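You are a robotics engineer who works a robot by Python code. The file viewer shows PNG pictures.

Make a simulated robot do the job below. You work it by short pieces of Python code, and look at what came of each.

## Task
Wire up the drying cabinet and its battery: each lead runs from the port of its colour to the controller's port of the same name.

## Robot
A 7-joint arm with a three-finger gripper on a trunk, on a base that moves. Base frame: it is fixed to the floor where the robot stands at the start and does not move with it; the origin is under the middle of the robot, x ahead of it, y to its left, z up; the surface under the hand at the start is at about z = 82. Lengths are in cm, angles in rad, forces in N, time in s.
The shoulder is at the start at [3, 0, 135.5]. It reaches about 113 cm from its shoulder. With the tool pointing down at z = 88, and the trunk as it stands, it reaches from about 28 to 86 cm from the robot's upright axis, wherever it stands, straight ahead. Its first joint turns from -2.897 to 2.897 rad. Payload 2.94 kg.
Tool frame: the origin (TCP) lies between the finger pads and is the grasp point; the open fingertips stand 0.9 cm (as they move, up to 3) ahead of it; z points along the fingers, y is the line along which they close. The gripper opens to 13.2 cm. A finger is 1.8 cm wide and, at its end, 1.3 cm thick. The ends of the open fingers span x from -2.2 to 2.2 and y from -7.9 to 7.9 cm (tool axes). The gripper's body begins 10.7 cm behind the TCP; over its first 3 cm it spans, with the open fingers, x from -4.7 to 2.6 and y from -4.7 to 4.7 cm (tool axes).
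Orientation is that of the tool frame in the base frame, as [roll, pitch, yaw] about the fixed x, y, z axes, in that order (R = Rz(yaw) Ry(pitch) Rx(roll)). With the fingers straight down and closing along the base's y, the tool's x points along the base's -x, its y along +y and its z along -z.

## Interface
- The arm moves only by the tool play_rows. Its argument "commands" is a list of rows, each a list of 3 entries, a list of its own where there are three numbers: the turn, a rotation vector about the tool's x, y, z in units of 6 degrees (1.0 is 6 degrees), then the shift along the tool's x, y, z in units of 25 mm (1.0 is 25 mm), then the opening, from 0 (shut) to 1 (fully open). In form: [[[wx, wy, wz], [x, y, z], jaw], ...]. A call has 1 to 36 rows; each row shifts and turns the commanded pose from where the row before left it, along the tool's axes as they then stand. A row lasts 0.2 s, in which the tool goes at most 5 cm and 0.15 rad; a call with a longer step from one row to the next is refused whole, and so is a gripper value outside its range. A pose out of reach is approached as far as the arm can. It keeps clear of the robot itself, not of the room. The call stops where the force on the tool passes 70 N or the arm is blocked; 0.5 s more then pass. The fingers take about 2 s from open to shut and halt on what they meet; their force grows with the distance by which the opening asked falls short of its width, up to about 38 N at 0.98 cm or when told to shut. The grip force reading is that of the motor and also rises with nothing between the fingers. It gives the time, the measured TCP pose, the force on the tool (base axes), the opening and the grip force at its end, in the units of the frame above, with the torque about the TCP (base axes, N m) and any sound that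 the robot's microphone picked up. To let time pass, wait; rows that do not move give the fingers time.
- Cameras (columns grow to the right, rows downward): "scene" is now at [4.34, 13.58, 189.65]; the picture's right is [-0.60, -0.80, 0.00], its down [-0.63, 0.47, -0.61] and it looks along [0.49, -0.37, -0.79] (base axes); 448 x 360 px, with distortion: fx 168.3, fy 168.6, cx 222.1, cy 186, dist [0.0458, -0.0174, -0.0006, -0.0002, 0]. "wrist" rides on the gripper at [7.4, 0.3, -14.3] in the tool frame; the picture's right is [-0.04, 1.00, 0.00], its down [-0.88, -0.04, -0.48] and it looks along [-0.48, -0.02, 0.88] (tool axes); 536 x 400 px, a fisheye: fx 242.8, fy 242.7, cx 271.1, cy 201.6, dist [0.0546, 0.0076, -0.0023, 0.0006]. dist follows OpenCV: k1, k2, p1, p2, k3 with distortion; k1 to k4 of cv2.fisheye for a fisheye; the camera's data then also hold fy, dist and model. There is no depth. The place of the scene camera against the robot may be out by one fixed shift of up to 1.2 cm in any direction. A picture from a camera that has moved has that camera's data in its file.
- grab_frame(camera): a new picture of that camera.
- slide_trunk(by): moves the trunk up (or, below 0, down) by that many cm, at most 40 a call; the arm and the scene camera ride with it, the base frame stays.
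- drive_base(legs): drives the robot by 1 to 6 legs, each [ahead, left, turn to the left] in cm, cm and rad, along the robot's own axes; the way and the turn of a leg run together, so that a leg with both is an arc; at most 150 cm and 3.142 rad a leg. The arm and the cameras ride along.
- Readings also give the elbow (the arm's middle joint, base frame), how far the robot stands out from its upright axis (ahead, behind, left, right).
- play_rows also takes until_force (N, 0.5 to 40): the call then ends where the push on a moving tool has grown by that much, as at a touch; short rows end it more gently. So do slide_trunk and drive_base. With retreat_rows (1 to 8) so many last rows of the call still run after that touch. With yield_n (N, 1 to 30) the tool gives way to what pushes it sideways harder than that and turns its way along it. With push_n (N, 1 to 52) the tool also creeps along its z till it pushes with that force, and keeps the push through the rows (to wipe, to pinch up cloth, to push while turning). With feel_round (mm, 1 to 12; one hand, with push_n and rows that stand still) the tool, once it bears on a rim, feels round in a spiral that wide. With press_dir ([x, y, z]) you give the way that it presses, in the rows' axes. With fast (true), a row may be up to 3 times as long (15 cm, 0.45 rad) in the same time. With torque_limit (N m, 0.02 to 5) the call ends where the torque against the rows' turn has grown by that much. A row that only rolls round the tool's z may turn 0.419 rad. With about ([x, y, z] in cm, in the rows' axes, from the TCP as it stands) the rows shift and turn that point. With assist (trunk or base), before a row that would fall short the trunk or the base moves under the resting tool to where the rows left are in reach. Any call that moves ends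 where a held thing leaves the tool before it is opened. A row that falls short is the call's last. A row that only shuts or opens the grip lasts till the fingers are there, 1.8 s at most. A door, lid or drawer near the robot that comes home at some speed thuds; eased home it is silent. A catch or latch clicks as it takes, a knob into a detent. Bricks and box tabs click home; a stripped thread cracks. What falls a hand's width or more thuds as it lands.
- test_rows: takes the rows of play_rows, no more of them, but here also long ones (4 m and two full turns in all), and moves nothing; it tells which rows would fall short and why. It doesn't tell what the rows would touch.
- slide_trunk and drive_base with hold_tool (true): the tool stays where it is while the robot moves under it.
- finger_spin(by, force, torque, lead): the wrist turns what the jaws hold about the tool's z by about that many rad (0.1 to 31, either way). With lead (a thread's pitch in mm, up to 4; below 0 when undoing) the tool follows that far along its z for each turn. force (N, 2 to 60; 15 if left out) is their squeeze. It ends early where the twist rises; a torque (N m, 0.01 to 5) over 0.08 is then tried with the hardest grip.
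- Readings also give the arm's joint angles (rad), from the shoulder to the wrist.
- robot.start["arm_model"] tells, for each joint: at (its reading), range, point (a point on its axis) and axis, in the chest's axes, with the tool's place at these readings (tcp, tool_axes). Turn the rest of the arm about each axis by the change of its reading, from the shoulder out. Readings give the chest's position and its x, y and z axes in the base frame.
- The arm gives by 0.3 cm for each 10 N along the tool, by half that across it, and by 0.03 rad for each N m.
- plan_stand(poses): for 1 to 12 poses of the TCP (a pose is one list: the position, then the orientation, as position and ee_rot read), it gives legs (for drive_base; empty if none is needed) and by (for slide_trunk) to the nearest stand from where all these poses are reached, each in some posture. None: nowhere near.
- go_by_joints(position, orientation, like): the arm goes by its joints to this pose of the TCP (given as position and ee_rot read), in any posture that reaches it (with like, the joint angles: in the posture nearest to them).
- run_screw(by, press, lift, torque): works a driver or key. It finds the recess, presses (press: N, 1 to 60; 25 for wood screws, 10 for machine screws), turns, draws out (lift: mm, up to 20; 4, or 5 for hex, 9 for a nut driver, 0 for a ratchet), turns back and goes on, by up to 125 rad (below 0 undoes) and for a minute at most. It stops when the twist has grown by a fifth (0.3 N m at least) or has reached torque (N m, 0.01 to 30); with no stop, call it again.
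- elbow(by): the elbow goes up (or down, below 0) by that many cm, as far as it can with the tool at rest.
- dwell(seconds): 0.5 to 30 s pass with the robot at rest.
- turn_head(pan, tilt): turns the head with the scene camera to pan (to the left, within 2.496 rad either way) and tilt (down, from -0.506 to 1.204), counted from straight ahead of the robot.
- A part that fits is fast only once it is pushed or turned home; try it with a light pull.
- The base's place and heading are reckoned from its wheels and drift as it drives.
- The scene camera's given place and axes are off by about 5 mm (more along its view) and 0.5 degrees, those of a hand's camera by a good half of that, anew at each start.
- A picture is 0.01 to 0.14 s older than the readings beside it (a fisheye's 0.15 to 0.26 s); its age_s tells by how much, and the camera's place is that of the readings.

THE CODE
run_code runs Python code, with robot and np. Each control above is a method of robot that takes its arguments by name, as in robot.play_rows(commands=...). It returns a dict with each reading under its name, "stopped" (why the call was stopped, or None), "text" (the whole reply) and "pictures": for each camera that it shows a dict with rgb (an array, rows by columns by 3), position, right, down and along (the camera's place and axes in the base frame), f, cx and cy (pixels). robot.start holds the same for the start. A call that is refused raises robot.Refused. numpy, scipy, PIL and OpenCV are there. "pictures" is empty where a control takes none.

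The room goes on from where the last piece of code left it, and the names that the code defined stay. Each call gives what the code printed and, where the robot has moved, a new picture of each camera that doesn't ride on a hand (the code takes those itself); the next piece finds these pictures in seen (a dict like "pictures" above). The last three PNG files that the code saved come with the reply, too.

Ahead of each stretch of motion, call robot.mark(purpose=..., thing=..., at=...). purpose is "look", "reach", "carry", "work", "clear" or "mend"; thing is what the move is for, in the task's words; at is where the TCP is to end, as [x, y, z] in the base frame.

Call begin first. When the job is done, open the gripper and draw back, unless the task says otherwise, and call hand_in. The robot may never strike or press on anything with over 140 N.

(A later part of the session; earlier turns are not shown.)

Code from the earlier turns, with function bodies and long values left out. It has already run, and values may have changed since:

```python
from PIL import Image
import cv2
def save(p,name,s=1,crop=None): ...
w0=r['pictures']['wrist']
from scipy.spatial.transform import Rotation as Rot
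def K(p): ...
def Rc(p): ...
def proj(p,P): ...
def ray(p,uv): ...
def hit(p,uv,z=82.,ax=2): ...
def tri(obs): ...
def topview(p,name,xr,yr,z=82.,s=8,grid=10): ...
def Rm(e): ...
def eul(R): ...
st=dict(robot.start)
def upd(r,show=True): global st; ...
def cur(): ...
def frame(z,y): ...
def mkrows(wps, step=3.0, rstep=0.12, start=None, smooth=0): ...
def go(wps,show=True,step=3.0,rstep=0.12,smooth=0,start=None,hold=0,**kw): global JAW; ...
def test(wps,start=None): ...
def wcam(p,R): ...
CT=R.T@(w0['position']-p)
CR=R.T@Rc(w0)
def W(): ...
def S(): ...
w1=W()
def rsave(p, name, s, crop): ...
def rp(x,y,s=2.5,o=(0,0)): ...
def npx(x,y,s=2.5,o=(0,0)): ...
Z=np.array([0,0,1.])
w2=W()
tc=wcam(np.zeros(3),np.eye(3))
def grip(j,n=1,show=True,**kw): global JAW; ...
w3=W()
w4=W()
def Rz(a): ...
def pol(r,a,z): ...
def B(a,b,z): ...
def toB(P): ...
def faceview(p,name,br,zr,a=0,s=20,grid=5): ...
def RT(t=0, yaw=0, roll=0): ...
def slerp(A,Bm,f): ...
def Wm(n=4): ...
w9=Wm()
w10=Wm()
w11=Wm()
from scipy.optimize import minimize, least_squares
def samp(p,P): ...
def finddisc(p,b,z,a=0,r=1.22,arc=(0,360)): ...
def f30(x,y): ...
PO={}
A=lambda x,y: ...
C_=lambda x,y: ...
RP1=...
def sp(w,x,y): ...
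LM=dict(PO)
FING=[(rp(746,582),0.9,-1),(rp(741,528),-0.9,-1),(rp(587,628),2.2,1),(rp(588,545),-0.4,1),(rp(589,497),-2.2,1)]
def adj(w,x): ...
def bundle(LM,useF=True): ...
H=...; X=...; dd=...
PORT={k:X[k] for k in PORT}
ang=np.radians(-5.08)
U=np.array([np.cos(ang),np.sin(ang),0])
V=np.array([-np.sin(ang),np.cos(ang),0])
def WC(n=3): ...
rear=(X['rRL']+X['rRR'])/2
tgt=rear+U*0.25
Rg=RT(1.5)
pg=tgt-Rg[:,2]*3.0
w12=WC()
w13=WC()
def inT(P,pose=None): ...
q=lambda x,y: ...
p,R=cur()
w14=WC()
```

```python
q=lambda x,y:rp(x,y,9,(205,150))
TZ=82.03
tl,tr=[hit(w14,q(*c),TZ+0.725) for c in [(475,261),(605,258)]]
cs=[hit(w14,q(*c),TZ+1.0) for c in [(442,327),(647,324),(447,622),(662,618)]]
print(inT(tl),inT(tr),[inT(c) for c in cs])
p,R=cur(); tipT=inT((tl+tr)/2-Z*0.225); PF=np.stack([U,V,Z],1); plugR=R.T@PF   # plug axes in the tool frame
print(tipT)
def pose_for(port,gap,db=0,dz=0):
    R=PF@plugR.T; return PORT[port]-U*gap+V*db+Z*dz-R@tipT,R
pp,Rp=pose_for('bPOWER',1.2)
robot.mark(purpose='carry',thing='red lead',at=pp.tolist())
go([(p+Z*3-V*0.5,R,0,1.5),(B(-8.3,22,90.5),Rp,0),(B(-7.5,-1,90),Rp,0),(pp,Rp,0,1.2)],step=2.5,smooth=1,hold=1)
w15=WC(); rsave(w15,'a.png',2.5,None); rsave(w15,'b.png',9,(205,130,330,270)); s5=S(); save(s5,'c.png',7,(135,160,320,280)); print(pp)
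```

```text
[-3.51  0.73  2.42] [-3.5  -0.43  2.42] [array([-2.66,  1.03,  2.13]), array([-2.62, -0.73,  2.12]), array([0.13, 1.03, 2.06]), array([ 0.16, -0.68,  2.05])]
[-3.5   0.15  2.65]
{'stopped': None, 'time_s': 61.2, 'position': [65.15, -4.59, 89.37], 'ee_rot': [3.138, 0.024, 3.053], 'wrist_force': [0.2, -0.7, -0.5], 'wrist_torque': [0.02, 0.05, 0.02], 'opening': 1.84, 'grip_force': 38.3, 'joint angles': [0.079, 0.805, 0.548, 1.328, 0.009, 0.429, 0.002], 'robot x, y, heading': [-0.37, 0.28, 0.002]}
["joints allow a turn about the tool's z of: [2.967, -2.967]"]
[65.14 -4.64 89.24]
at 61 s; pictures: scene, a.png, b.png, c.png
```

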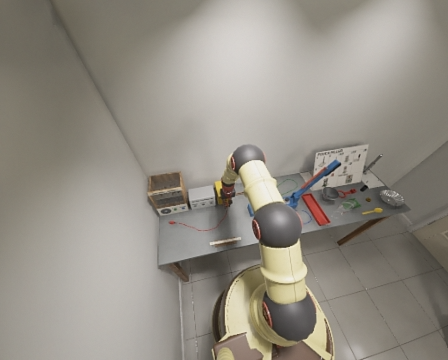

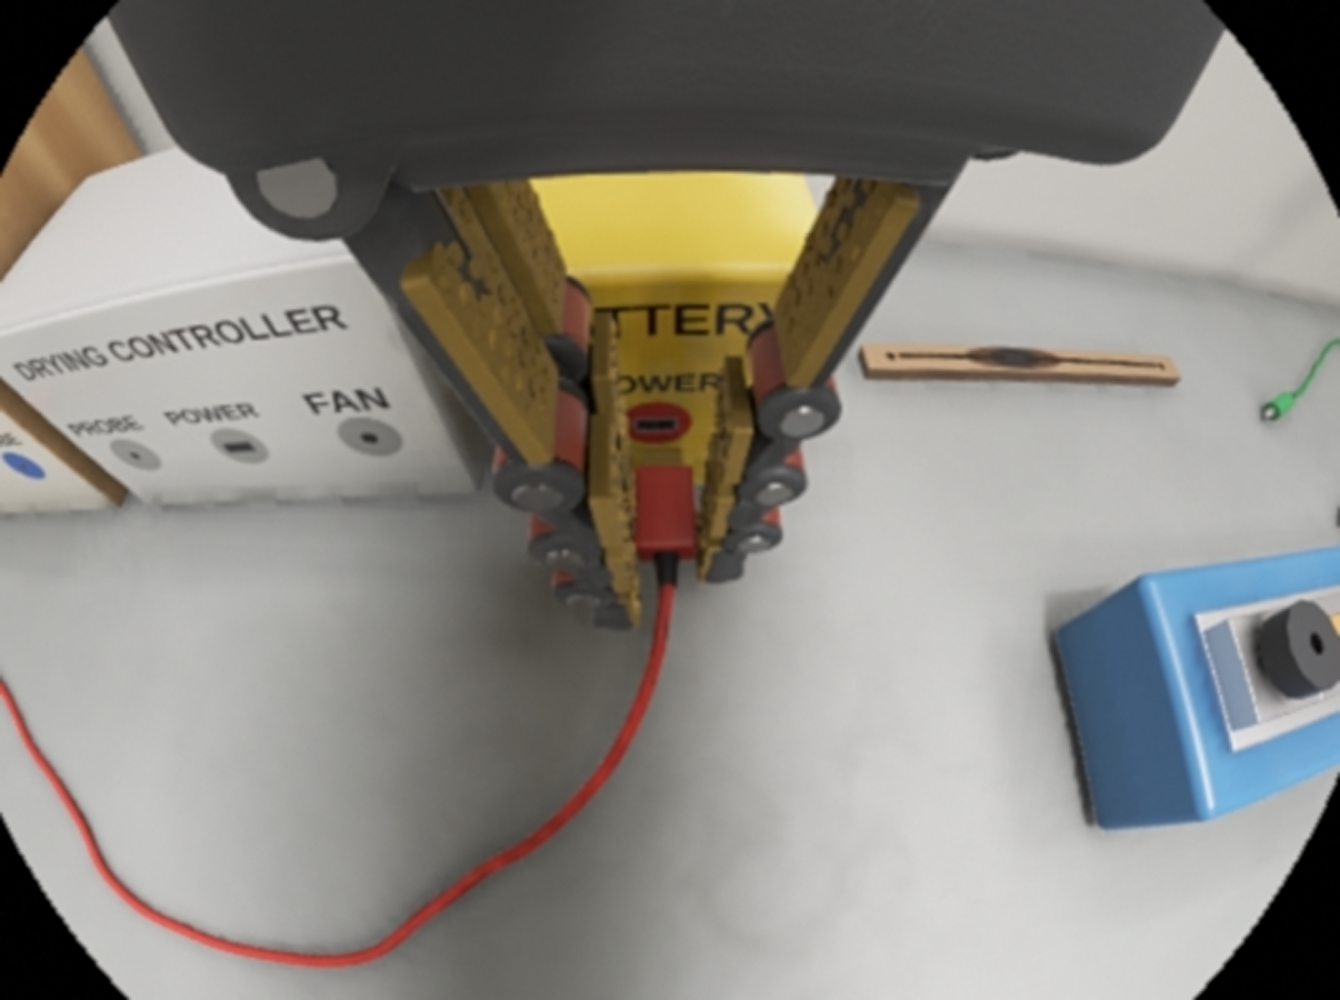

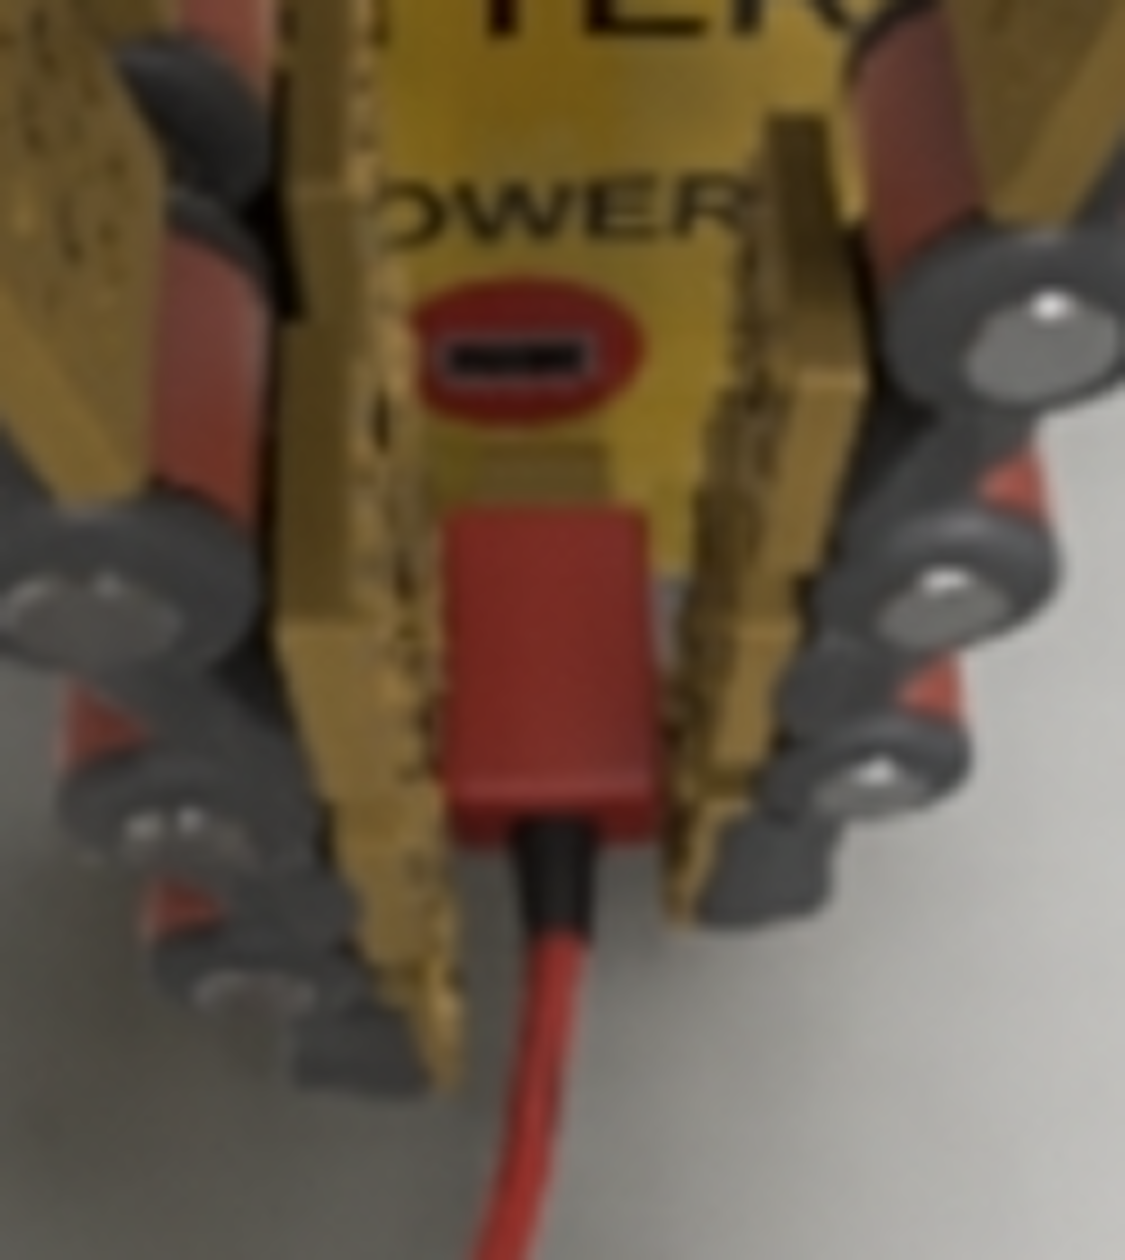

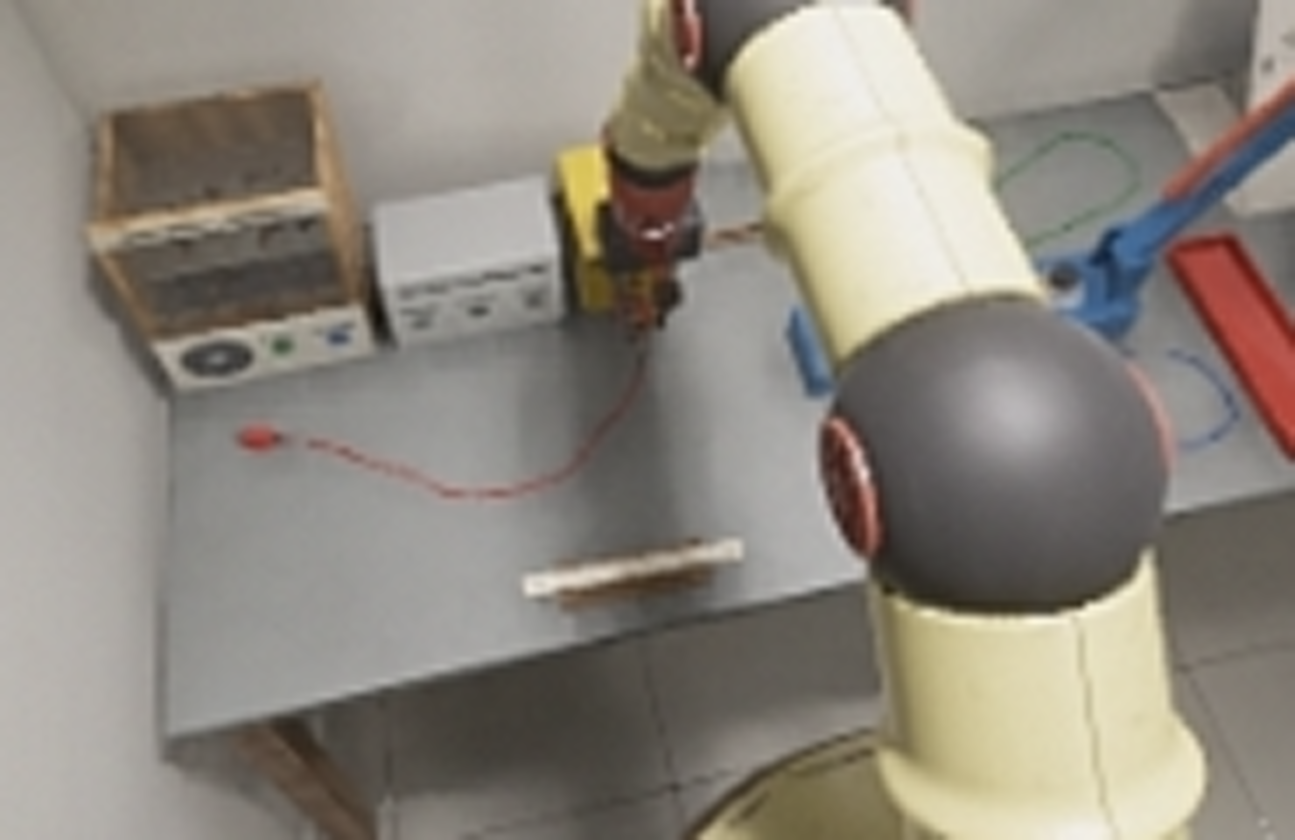

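```python
def hitF(p,uv,a=0):
    v=ray(p,uv); return p['position']+v*((a-toB(p['position'])[0])/(v@U))
q=lambda x,y:rp(x,y,9,(205,130))
def tipW(): p,R=cur(); return p+R@tipT
print('disc',toB(hitF(w15,q(517,351))),'slot',toB(hitF(w15,q(515,358),-.08)),'tip',toB(tipW()))
print('tip px',toB(hit(w15,q(540,442),tipW()[2]+.225)))
for k in ['FAN','POWER','PROBE','cPROBE']:
    b=toB(PORT[k]); uv,xx=finddisc(w15,b[1],b[2]); print(k,xx,b); LM[k]=LM[k]+[(w15['raw'],uv)]
LM['bPOWER']=LM['bPOWER']+[(w15['raw'],q(517,351))]
LM['h1'].append((w15['raw'],rp(892,356))); LM['h2'].append((w15['raw'],rp(1161,365)))
H2,sd,X2,dd,cost=bundle(LM); print(H2[:3],H2[3:]*1000,cost,dd[:,:3])
for k in PORT: print(k,toB(X2[k]))
```

```text
disc [ 0.   -4.95 86.84] slot [-0.08 -4.93 86.84] tip [-1.21 -4.87 86.81]
tip px [-1.17 -5.12 87.03]
FAN [ 5.2  86.8   1.18] [ 0.02  5.24 86.66]
POWER [10.95 86.82  1.18] [ 0.   11.08 86.69]
PROBE [16.7  86.83  1.17] [ 0.01 16.88 86.68]
cPROBE [24.93 86.87  1.14] [ 0.01 25.29 86.69]
[0.17 0.05 0.54] [-2.83  1.3  -5.35  1.44] 13.787461151046303 [[ 0.09  0.03  0.07]
 [-0.05  0.1  -0.04]
 [ 0.02 -0.01 -0.  ]
 [ 0.   -0.04  0.01]
 [-0.01  0.01  0.01]
 [ 0.03 -0.01 -0.03]
 [-0.03 -0.01 -0.01]
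 [-0.01 -0.01 -0.02]
 [ 0.07 -0.    0.03]]
cFAN [ 0.01 30.88 86.68]
cPROBE [ 0.04 25.29 86.67]
PROBE [ 0.03 16.88 86.67]
POWER [ 0.03 11.08 86.67]
FAN [ 0.01  5.27 86.67]
bPOWER [ 0.02 -4.92 86.67]
at 61 s; pictures: none, as the robot has not moved
```

```python
r=robot.grab_frame(camera='wrist'); print(r['text'])
def tcp_of(w):
    w=w.get('raw',w); R=Rot.from_matrix(Rc(w)@CR.T).as_matrix(); return w['position']-R@CT,R
for w in (w9,w10,w11,w12,w13,w14,w15): 
    p,R=tcp_of(w); print(p,w['tcp'][0],np.degrees(Rot.from_matrix(R.T@w['tcp'][1]).as_rotvec()))
print(tcp_of(r['pictures']['wrist'])[0])
print(inT(tl,tcp_of(w14)),inT(tr,tcp_of(w14)),[inT(c,tcp_of(w14)) for c in cs])
```

```text
taken
[59.06  2.99 92.9 ] [59.13  2.94 92.97] [ 0.06 -0.02 -0.07]
[61.73 12.06 89.24] [61.75 11.9  89.37] [ 0.15 -0.03 -0.02]
[65.44 29.1  88.5 ] [65.55 28.97 88.47] [ 0.08 -0.    0.05]
[64.85 29.16 86.05] [64.98 29.35 86.16] [ 0.09 -0.05 -0.01]
[64.86 29.08 85.01] [64.82 29.03 85.03] [ 0.08 -0.01 -0.05]
[64.74 29.12 85.07] [64.78 28.96 85.09] [ 0.02 -0.03 -0.  ]
[65.11 -4.67 89.4 ] [65.15 -4.59 89.37] [ 0.07  0.07 -0.1 ]
[65.11 -4.67 89.4 ]
[-3.57  0.57  2.4 ] [-3.56 -0.58  2.4 ] [array([-2.71,  0.87,  2.11]), array([-2.68, -0.89,  2.1 ]), array([0.07, 0.88, 2.04]), array([ 0.1 , -0.83,  2.04])]
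at 61 s; pictures: none, as the robot has not moved
```

```python
tipT=np.array([-3.57,0.0,2.63])
def rel(legs,jaw=None,**kw):
    # legs: (da,db,dz,step) in bench axes, from the pose as it stands
    p,R=cur(); wps=[]
    for da,db,dz,s in legs:
        p=p+U*da+V*db+Z*dz; wps.append((p,R,jaw,s))
    return go(wps,**kw)
robot.mark(purpose='work',thing="red lead into the battery's POWER port",at=pose_for('bPOWER',-.9)[0].tolist())
rel([(0.7,0.18,-0.04,.3),(1.5,0,0,.12)],until_force=5)
print(toB(tipW()))
w16=WC(); rsave(w16,'b.png',9,(205,130,330,270))
```

```text
{'stopped': "stopped in row 13: the force on the tool changed by as much as was asked; the commanded pose now lies on the row's line, as far along as the tool got", 'time_s': 64.3, 'position': [66.62, -4.75, 89.17], 'ee_rot': [3.14, 0.022, 3.054], 'wrist_force': [0.0, 1.1, -1.8], 'wrist_torque': [0.04, 0.06, -0.03], 'opening': 1.84, 'grip_force': 37.7, 'joint angles': [0.075, 0.84, 0.527, 1.285, 0.005, 0.461, 0.007], 'robot x, y, heading': [-0.37, 0.28, 0.002]}
["joints allow a turn about the tool's z of: [2.967, -2.967]", "stopped in row 13: the force on the tool changed by as much as was asked; the commanded pose now lies on the row's line, as far along as the tool got"]
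[ 0.33 -5.05 86.62]
at 64 s; pictures: scene, b.png
```

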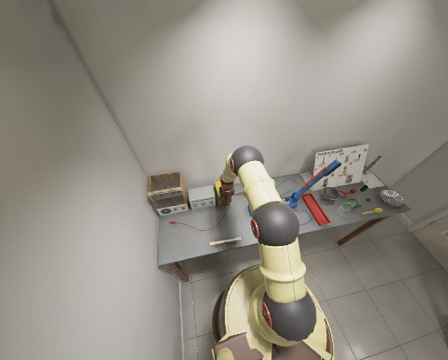

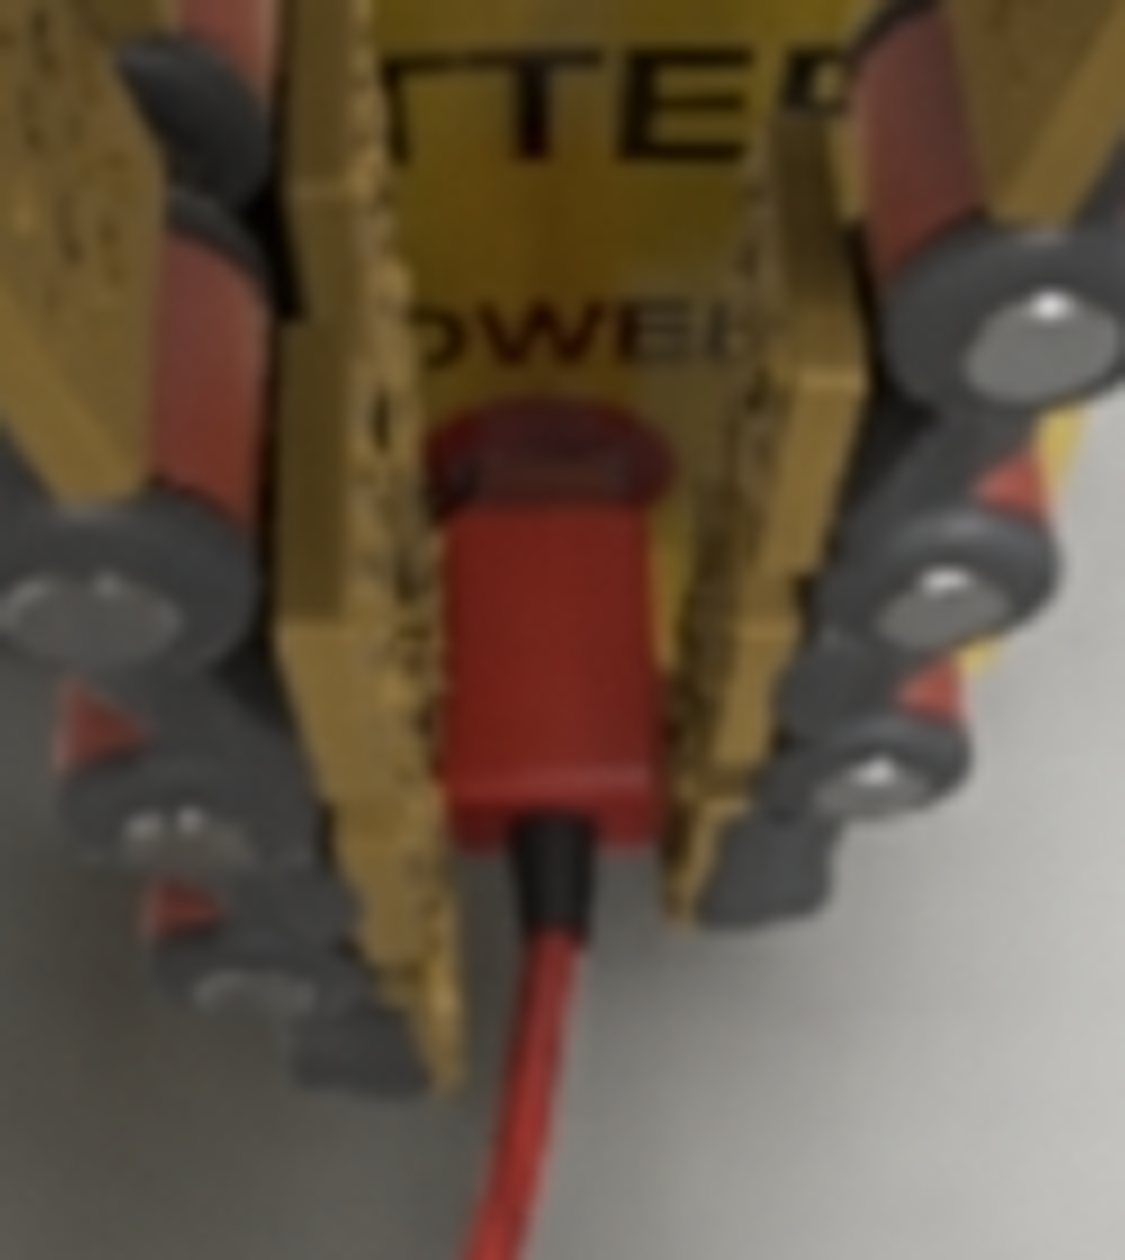

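```python
rel([(1.1,0.03,-0.02,.1)],until_force=18)
print(toB(tipW()))
def pf(name='b.png',gain=1.6,crop=(205,130,330,270),s=8):
    w=WC(); im=np.clip(255*(w['rgb']/255.)**(1/gain),0,255).astype(np.uint8); save(np.rot90(im,2),name,s,crop); return w
w17=pf(); rsave(w17,'a.png',2,None)
```

```text
{'stopped': None, 'time_s': 67.2, 'position': [67.33, -4.6, 89.01], 'ee_rot': [3.134, 0.015, 3.055], 'wrist_force': [-9.9, 1.8, -2.0], 'wrist_torque': [0.03, 0.3, -0.02], 'opening': 1.84, 'grip_force': 37.9, 'joint angles': [0.077, 0.86, 0.513, 1.258, 0.019, 0.49, -0.007], 'robot x, y, heading': [-0.37, 0.28, 0.002]}
["joints allow a turn about the tool's z of: [2.967, -2.967]", 'heard: snap']
[ 1.01 -4.82 86.43]
at 67 s; pictures: scene, b.png, a.png
```

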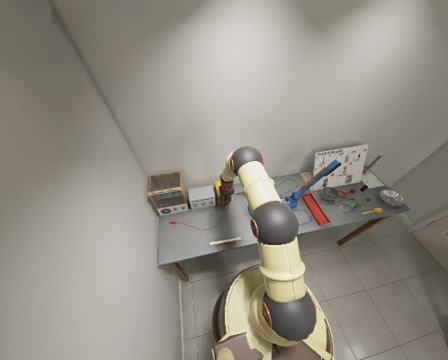

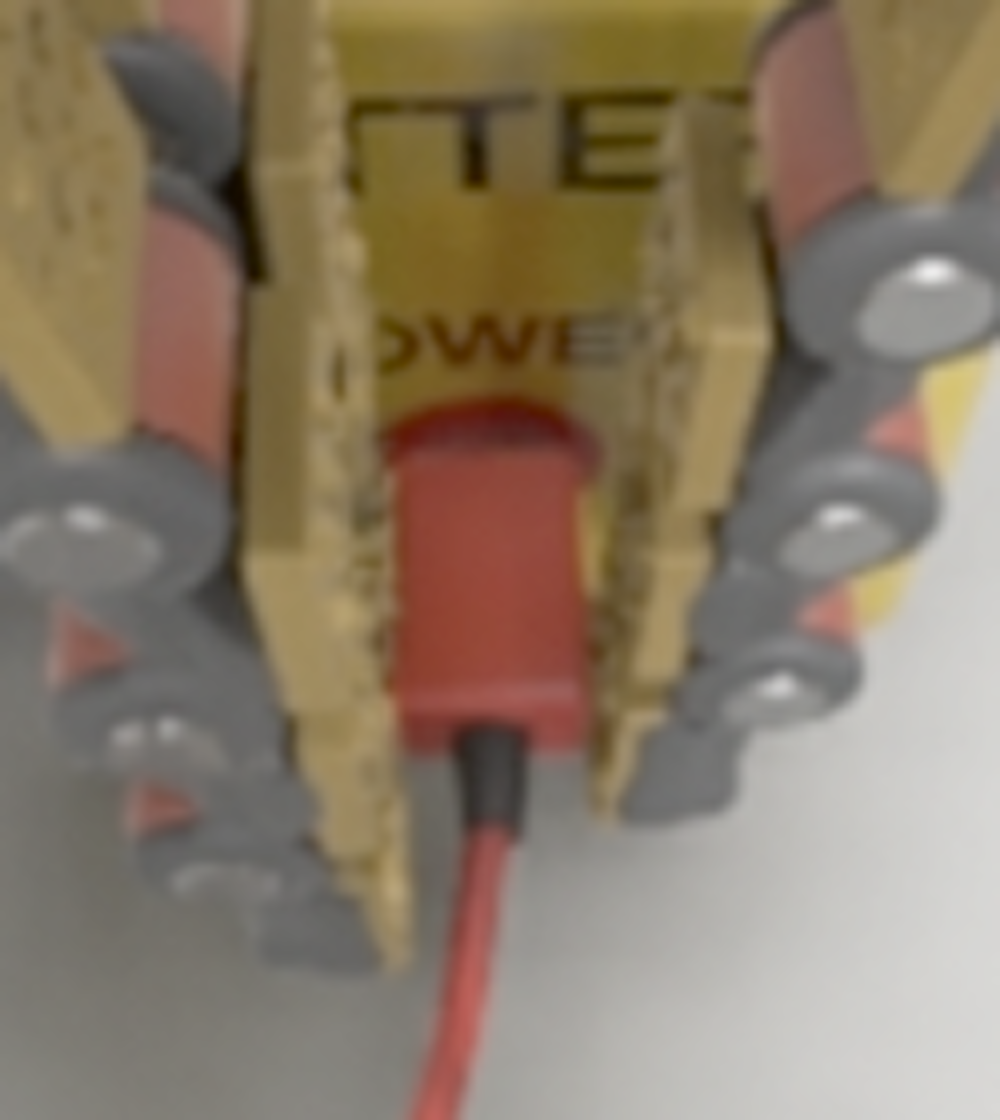

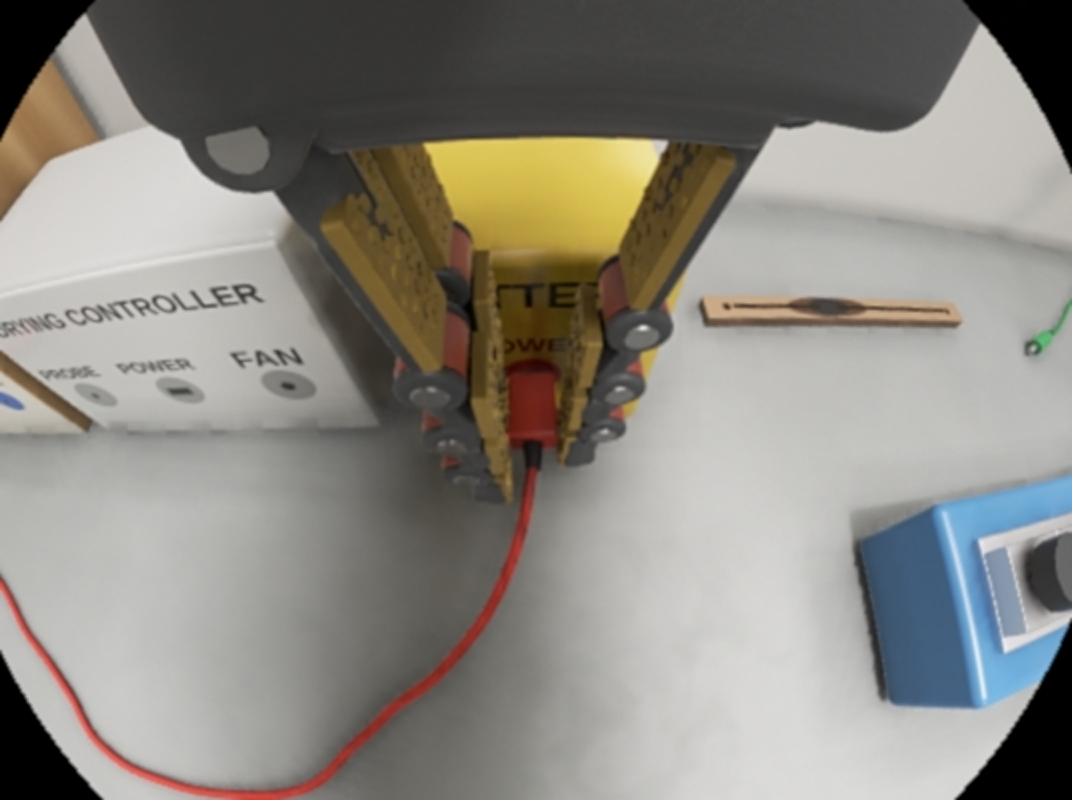

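```python
robot.mark(purpose='work',thing='red plug in the battery, light pull',at=(cur()[0]-U*.3).tolist())
rel([(-0.5,0,0,.1)],hold=3)
print(toB(tipW())); w18=pf()
s5=S(); topview(s5,'a.png',(40,85),(-15,48),z=82.5,s=16,grid=5);
```

```text
{'stopped': None, 'time_s': 69.0, 'position': [67.31, -4.59, 88.99], 'ee_rot': [3.133, 0.025, 3.053], 'wrist_force': [2.8, 0.4, -7.2], 'wrist_torque': [-0.01, 0.16, 0.02], 'opening': 1.84, 'grip_force': 38.0, 'joint angles': [0.077, 0.846, 0.522, 1.274, 0.019, 0.468, -0.007], 'robot x, y, heading': [-0.37, 0.28, 0.002]}
['mean force: [0.67, 0.53, -7.05]', "joints allow a turn about the tool's z of: [2.967, -2.967]"]
[ 1.01 -4.82 86.45]
at 69 s; pictures: scene, b.png, a.png
```

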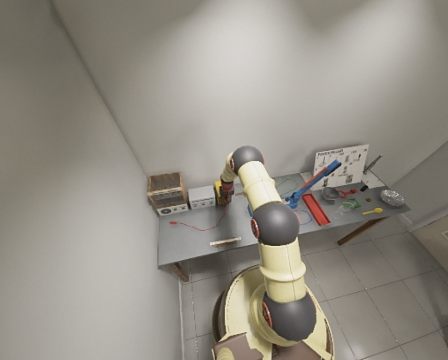

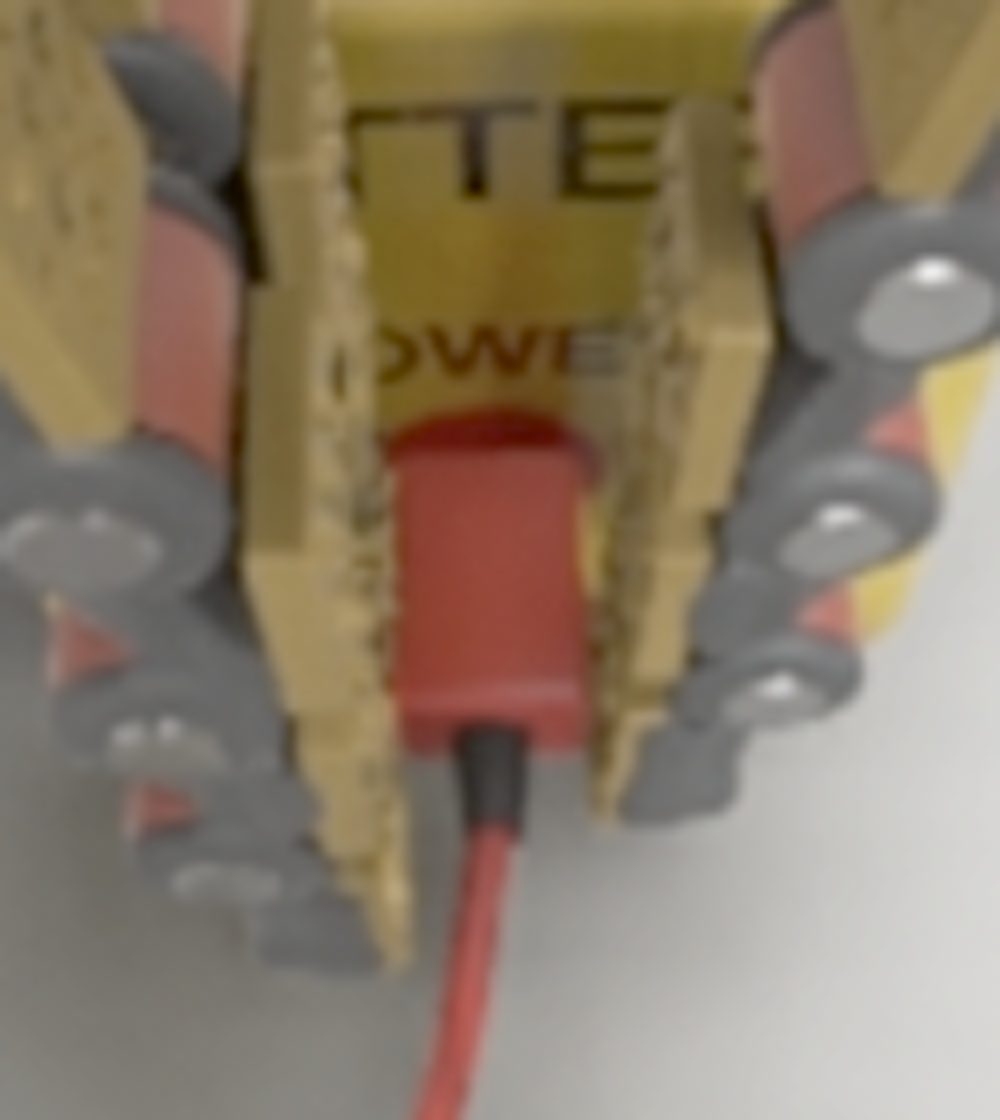

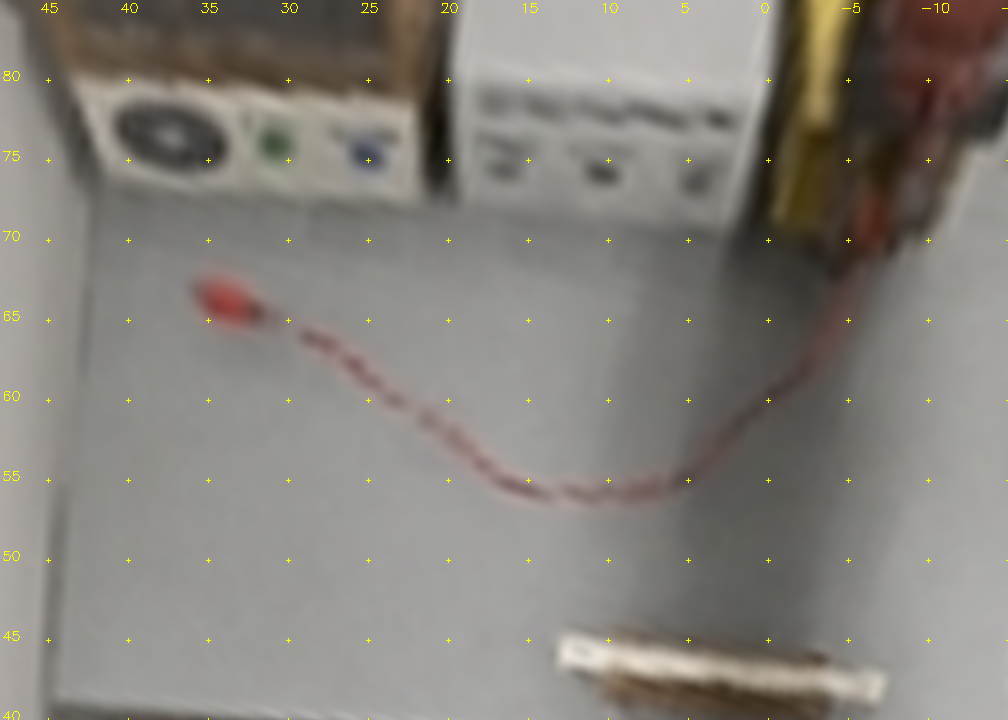

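```python
r=rel([(-0.13,0,-0.18,.15)],hold=3)
if r['mean force'][0]>1.2:
    p,R=cur()
    robot.mark(purpose='clear',thing='red plug in the battery',at=(p+Z*3-U).tolist())
    go([(p,R,0.26),(p+Z*3-U*1.0,R,0.26,1.2)],show=False)
    w19=pf('a.png')
    g=np.array([65.4,32.6,85.1])
    robot.mark(purpose='reach',thing='red lead, second plug',at=g.tolist())
    go([(B(-8,8,92),RT(1,25),0.3),(B(-9.5,22,90.5),RT(1,55),0.3),(g+Z*2.6,RT(0,72),0.3)],smooth=1,hold=1)
    w20=WC(); rsave(w20,'b.png',2,None); topview(w20,'c.png',(60,72),(26,40),z=83.03,s=60,grid=1)
```

```text
{'stopped': None, 'time_s': 70.1, 'position': [67.3, -4.59, 88.97], 'ee_rot': [3.135, 0.031, 3.053], 'wrist_force': [3.8, -0.1, -4.0], 'wrist_torque': [0.0, 0.02, -0.04], 'opening': 1.84, 'grip_force': 37.8, 'joint angles': [0.077, 0.843, 0.525, 1.278, 0.019, 0.457, -0.003], 'robot x, y, heading': [-0.37, 0.28, 0.002]}
['mean force: [3.83, -0.67, -4.51]', "joints allow a turn about the tool's z of: [2.967, -2.967]"]
{'stopped': None, 'time_s': 76.5, 'position': [65.32, 32.48, 87.88], 'ee_rot': [-3.141, 0.001, -1.98], 'wrist_force': [0.1, -0.2, 0.0], 'wrist_torque': [-0.01, -0.01, -0.01], 'opening': 3.92, 'grip_force': 0.1, 'joint angles': [-0.48, 1.016, 0.429, 1.059, 0.002, 0.63, -0.684], 'robot x, y, heading': [-0.37, 0.28, 0.002]}
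["joints allow a turn about the tool's z of: [3.665, -2.269]"]
at 76 s; pictures: scene, a.png, b.png, c.png
```

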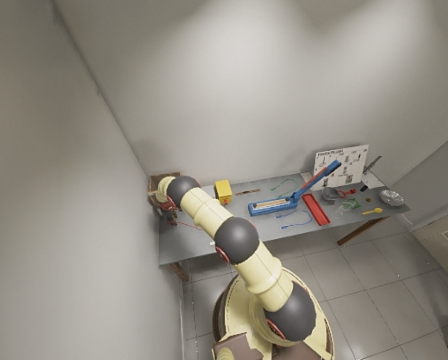

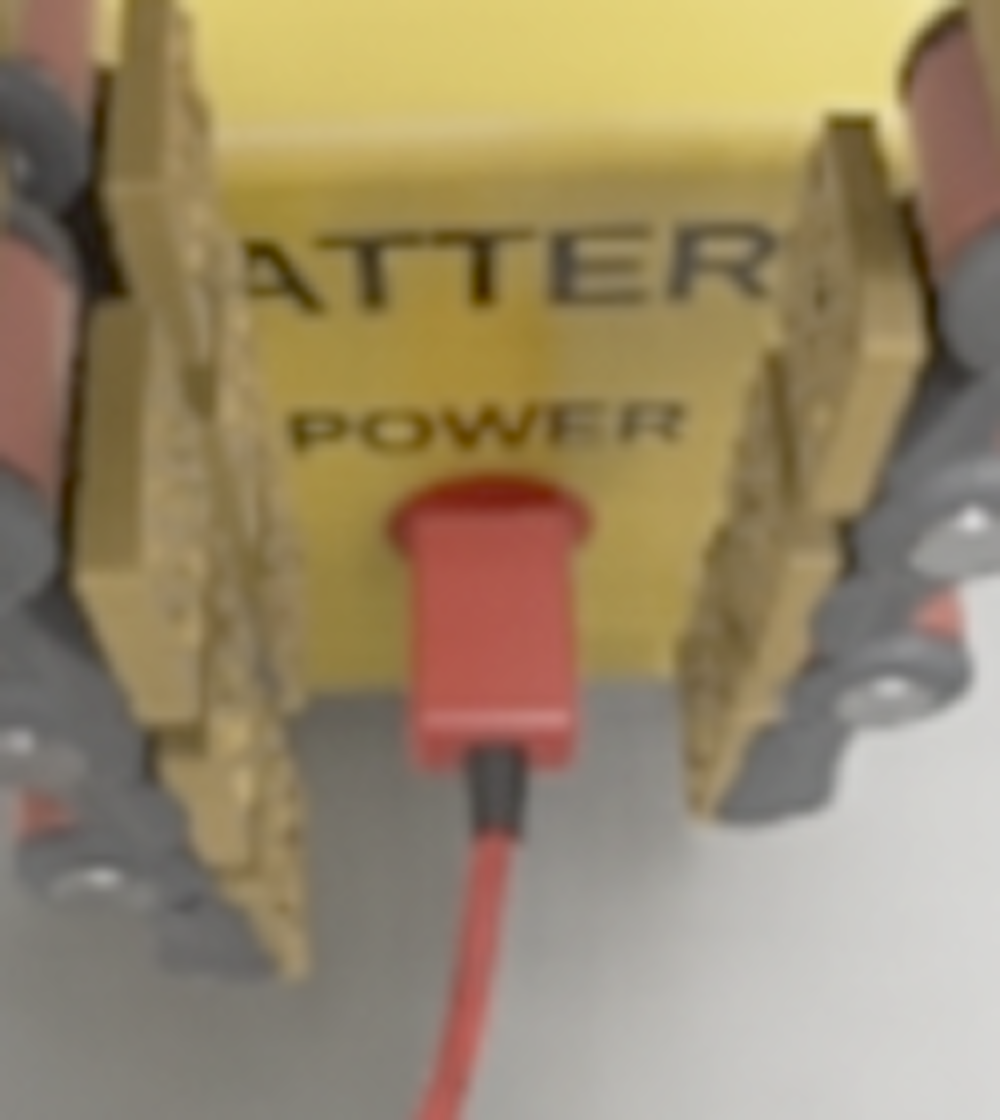

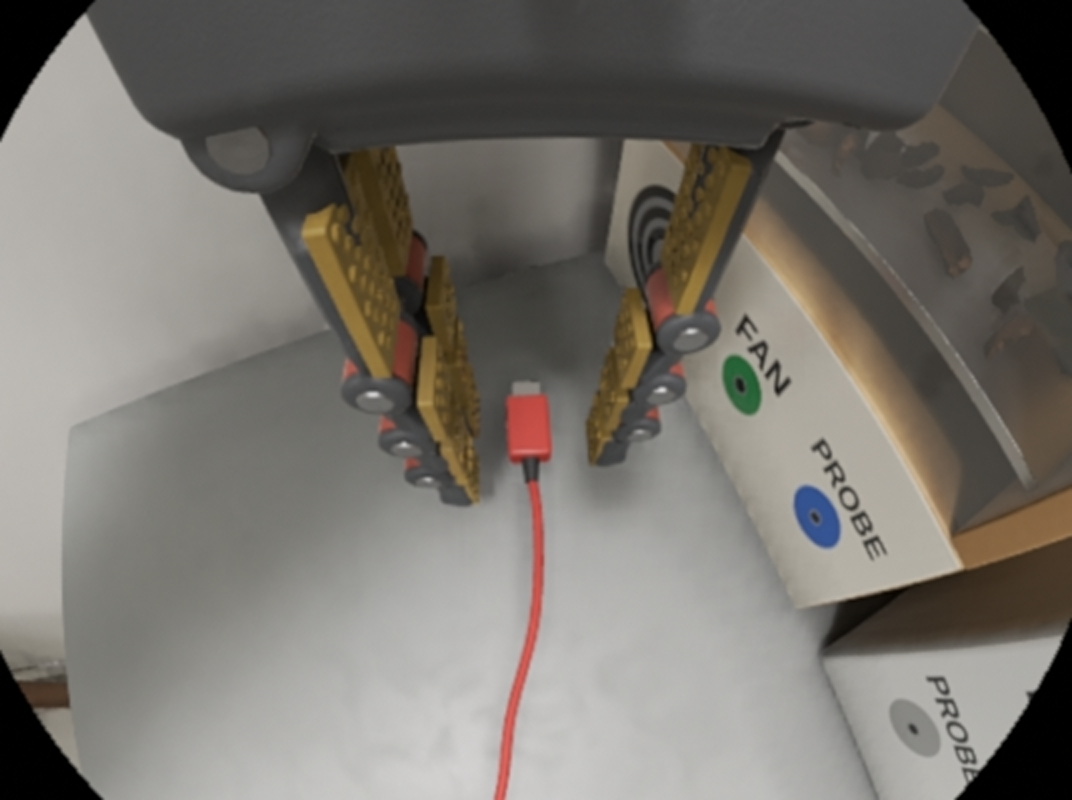

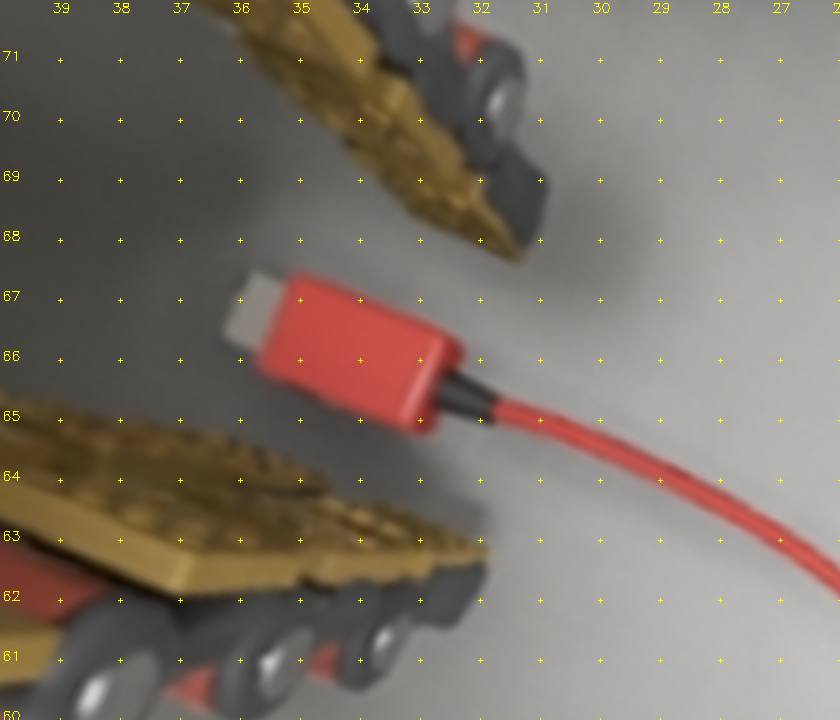

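```python
for k in ['cFAN','cPROBE','PROBE']:
    b=toB(hitF(w20,rp(*{'cFAN':(741,384),'cPROBE':(816,517),'PROBE':(914,728)}[k],2))); uv,xx=finddisc(w20,b[1],b[2]); print(k,xx,toB(PORT[k])); LM[k]=LM[k]+[(w20['raw'],uv)]
def sync(w):
    # take the pose that came with the picture as the present one
    p,R=tcp_of(w); st['position']=p.tolist(); st['ee_rot']=eul(R).tolist()
sync(w20)
Rg=RT(1,73.2); d=Rz(np.radians(73.2))@U
tgt=np.array([65.67,32.83,TZ+0.13])+d*0.1; pg=tgt-Rg[:,2]*3
robot.mark(purpose='reach',thing='red lead, second plug',at=pg.tolist())
go([(pg+Z*.8,Rg,0.24,.8),(pg,Rg,0.24,.4),(None,None,0)],hold=2)
w21=pf('a.png'); sync(w21)
```

```text
cFAN [30.52 87.11  1.15] [-0.   30.88 86.69]
cPROBE [25.07 87.08  1.16] [ 0.01 25.29 86.69]
PROBE [16.89 87.    1.17] [ 0.01 16.88 86.68]
{'stopped': None, 'time_s': 79.9, 'position': [65.38, 32.92, 85.07], 'ee_rot': [3.14, 0.017, -1.948], 'wrist_force': [-0.4, -0.4, 0.7], 'wrist_torque': [-0.01, 0.0, -0.05], 'opening': 1.82, 'grip_force': 37.4, 'joint angles': [-0.482, 1.068, 0.431, 1.023, 0.023, 0.6, -0.731], 'robot x, y, heading': [-0.37, 0.28, 0.002]}
['mean force: [-0.27, 0.17, -0.09]', "joints allow a turn about the tool's z of: [3.665, -2.269]"]
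at 80 s; pictures: scene, a.png
```

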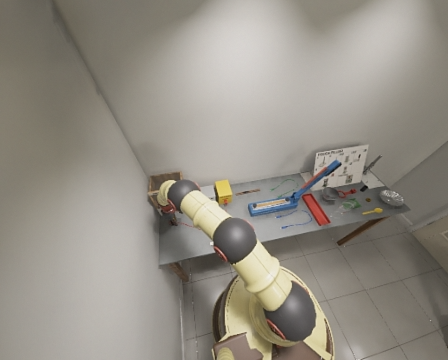

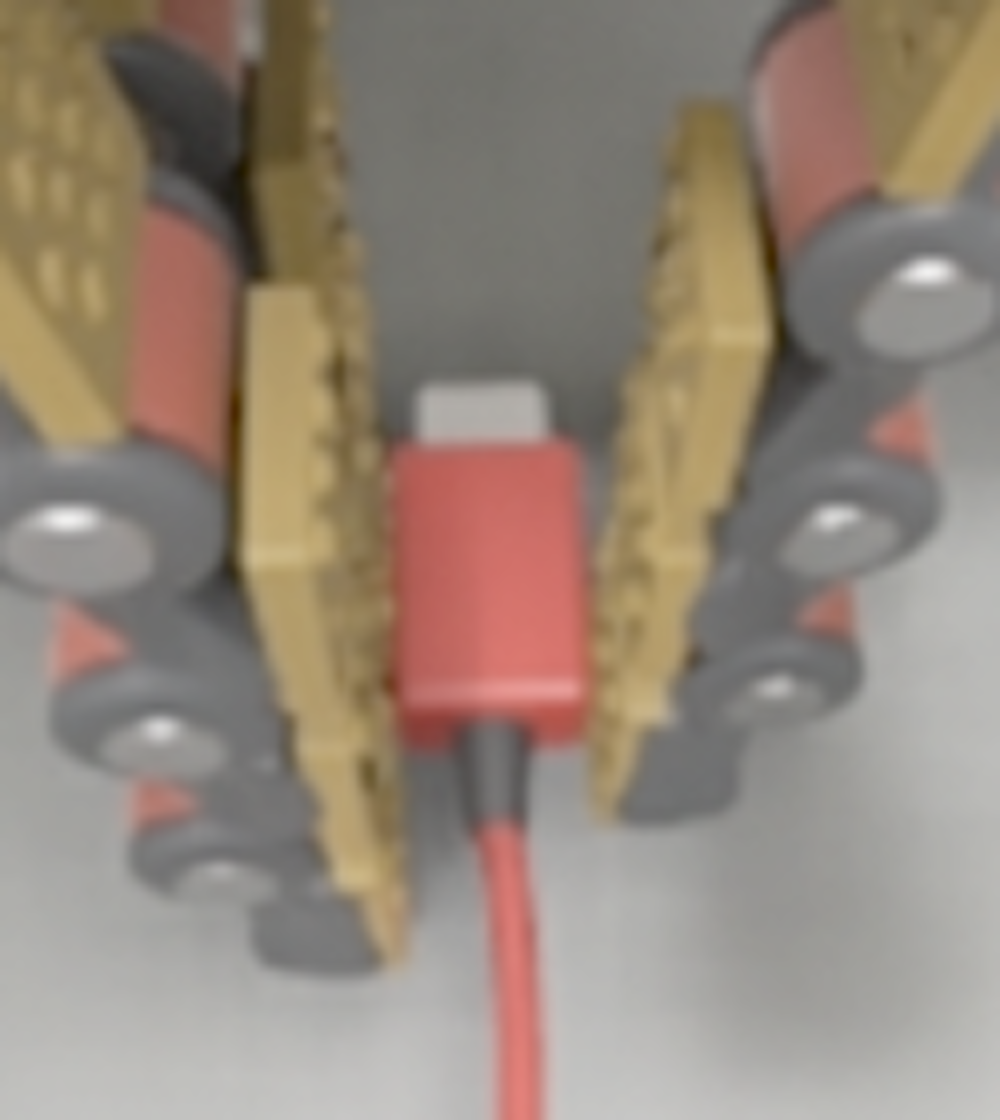

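```python
q8=lambda x,y:rp(x,y,8,(205,130))
p,R=cur(); tipT=inT(hit(w21,q8(481,383),TZ+.725)-Z*.225); print(tipT,[inT(hit(w21,q8(*c),TZ+1)) for c in [(392,445),(580,440),(398,703),(589,699)]])
plugR=RT(1).T@PF
pp,Rp=pose_for('POWER',1.0)
robot.mark(purpose='carry',thing='red lead, second plug',at=pp.tolist())
go([(p+Z*2.5-U*.7,slerp(R,Rp,.12),0,1.3),(B(-10,25,89.5),slerp(R,Rp,.7),0),(B(-8,13,89.5),Rp,0),(pp,Rp,0,1.2)],step=2.5,smooth=1,hold=2)
w22=pf(); sync(w22); rsave(w22,'a.png',2,None)
```

```text
[-3.54 -0.01  2.46] [array([-2.68,  0.88,  1.95]), array([-2.67, -0.93,  1.95]), array([0.04, 0.87, 1.91]), array([ 0.06, -0.83,  1.9 ])]
{'stopped': None, 'time_s': 84.2, 'position': [66.67, 11.44, 89.33], 'ee_rot': [-3.141, 0.023, 3.052], 'wrist_force': [-0.5, -0.1, -0.6], 'wrist_torque': [0.02, 0.01, 0.0], 'opening': 1.82, 'grip_force': 37.8, 'joint angles': [-0.178, 0.845, 0.536, 1.246, -0.014, 0.485, 0.279], 'robot x, y, heading': [-0.37, 0.28, 0.002]}
['mean force: [0.16, -0.27, -0.09]', "joints allow a turn about the tool's z of: [2.618, -3.142]"]
at 84 s; pictures: scene, b.png, a.png
```

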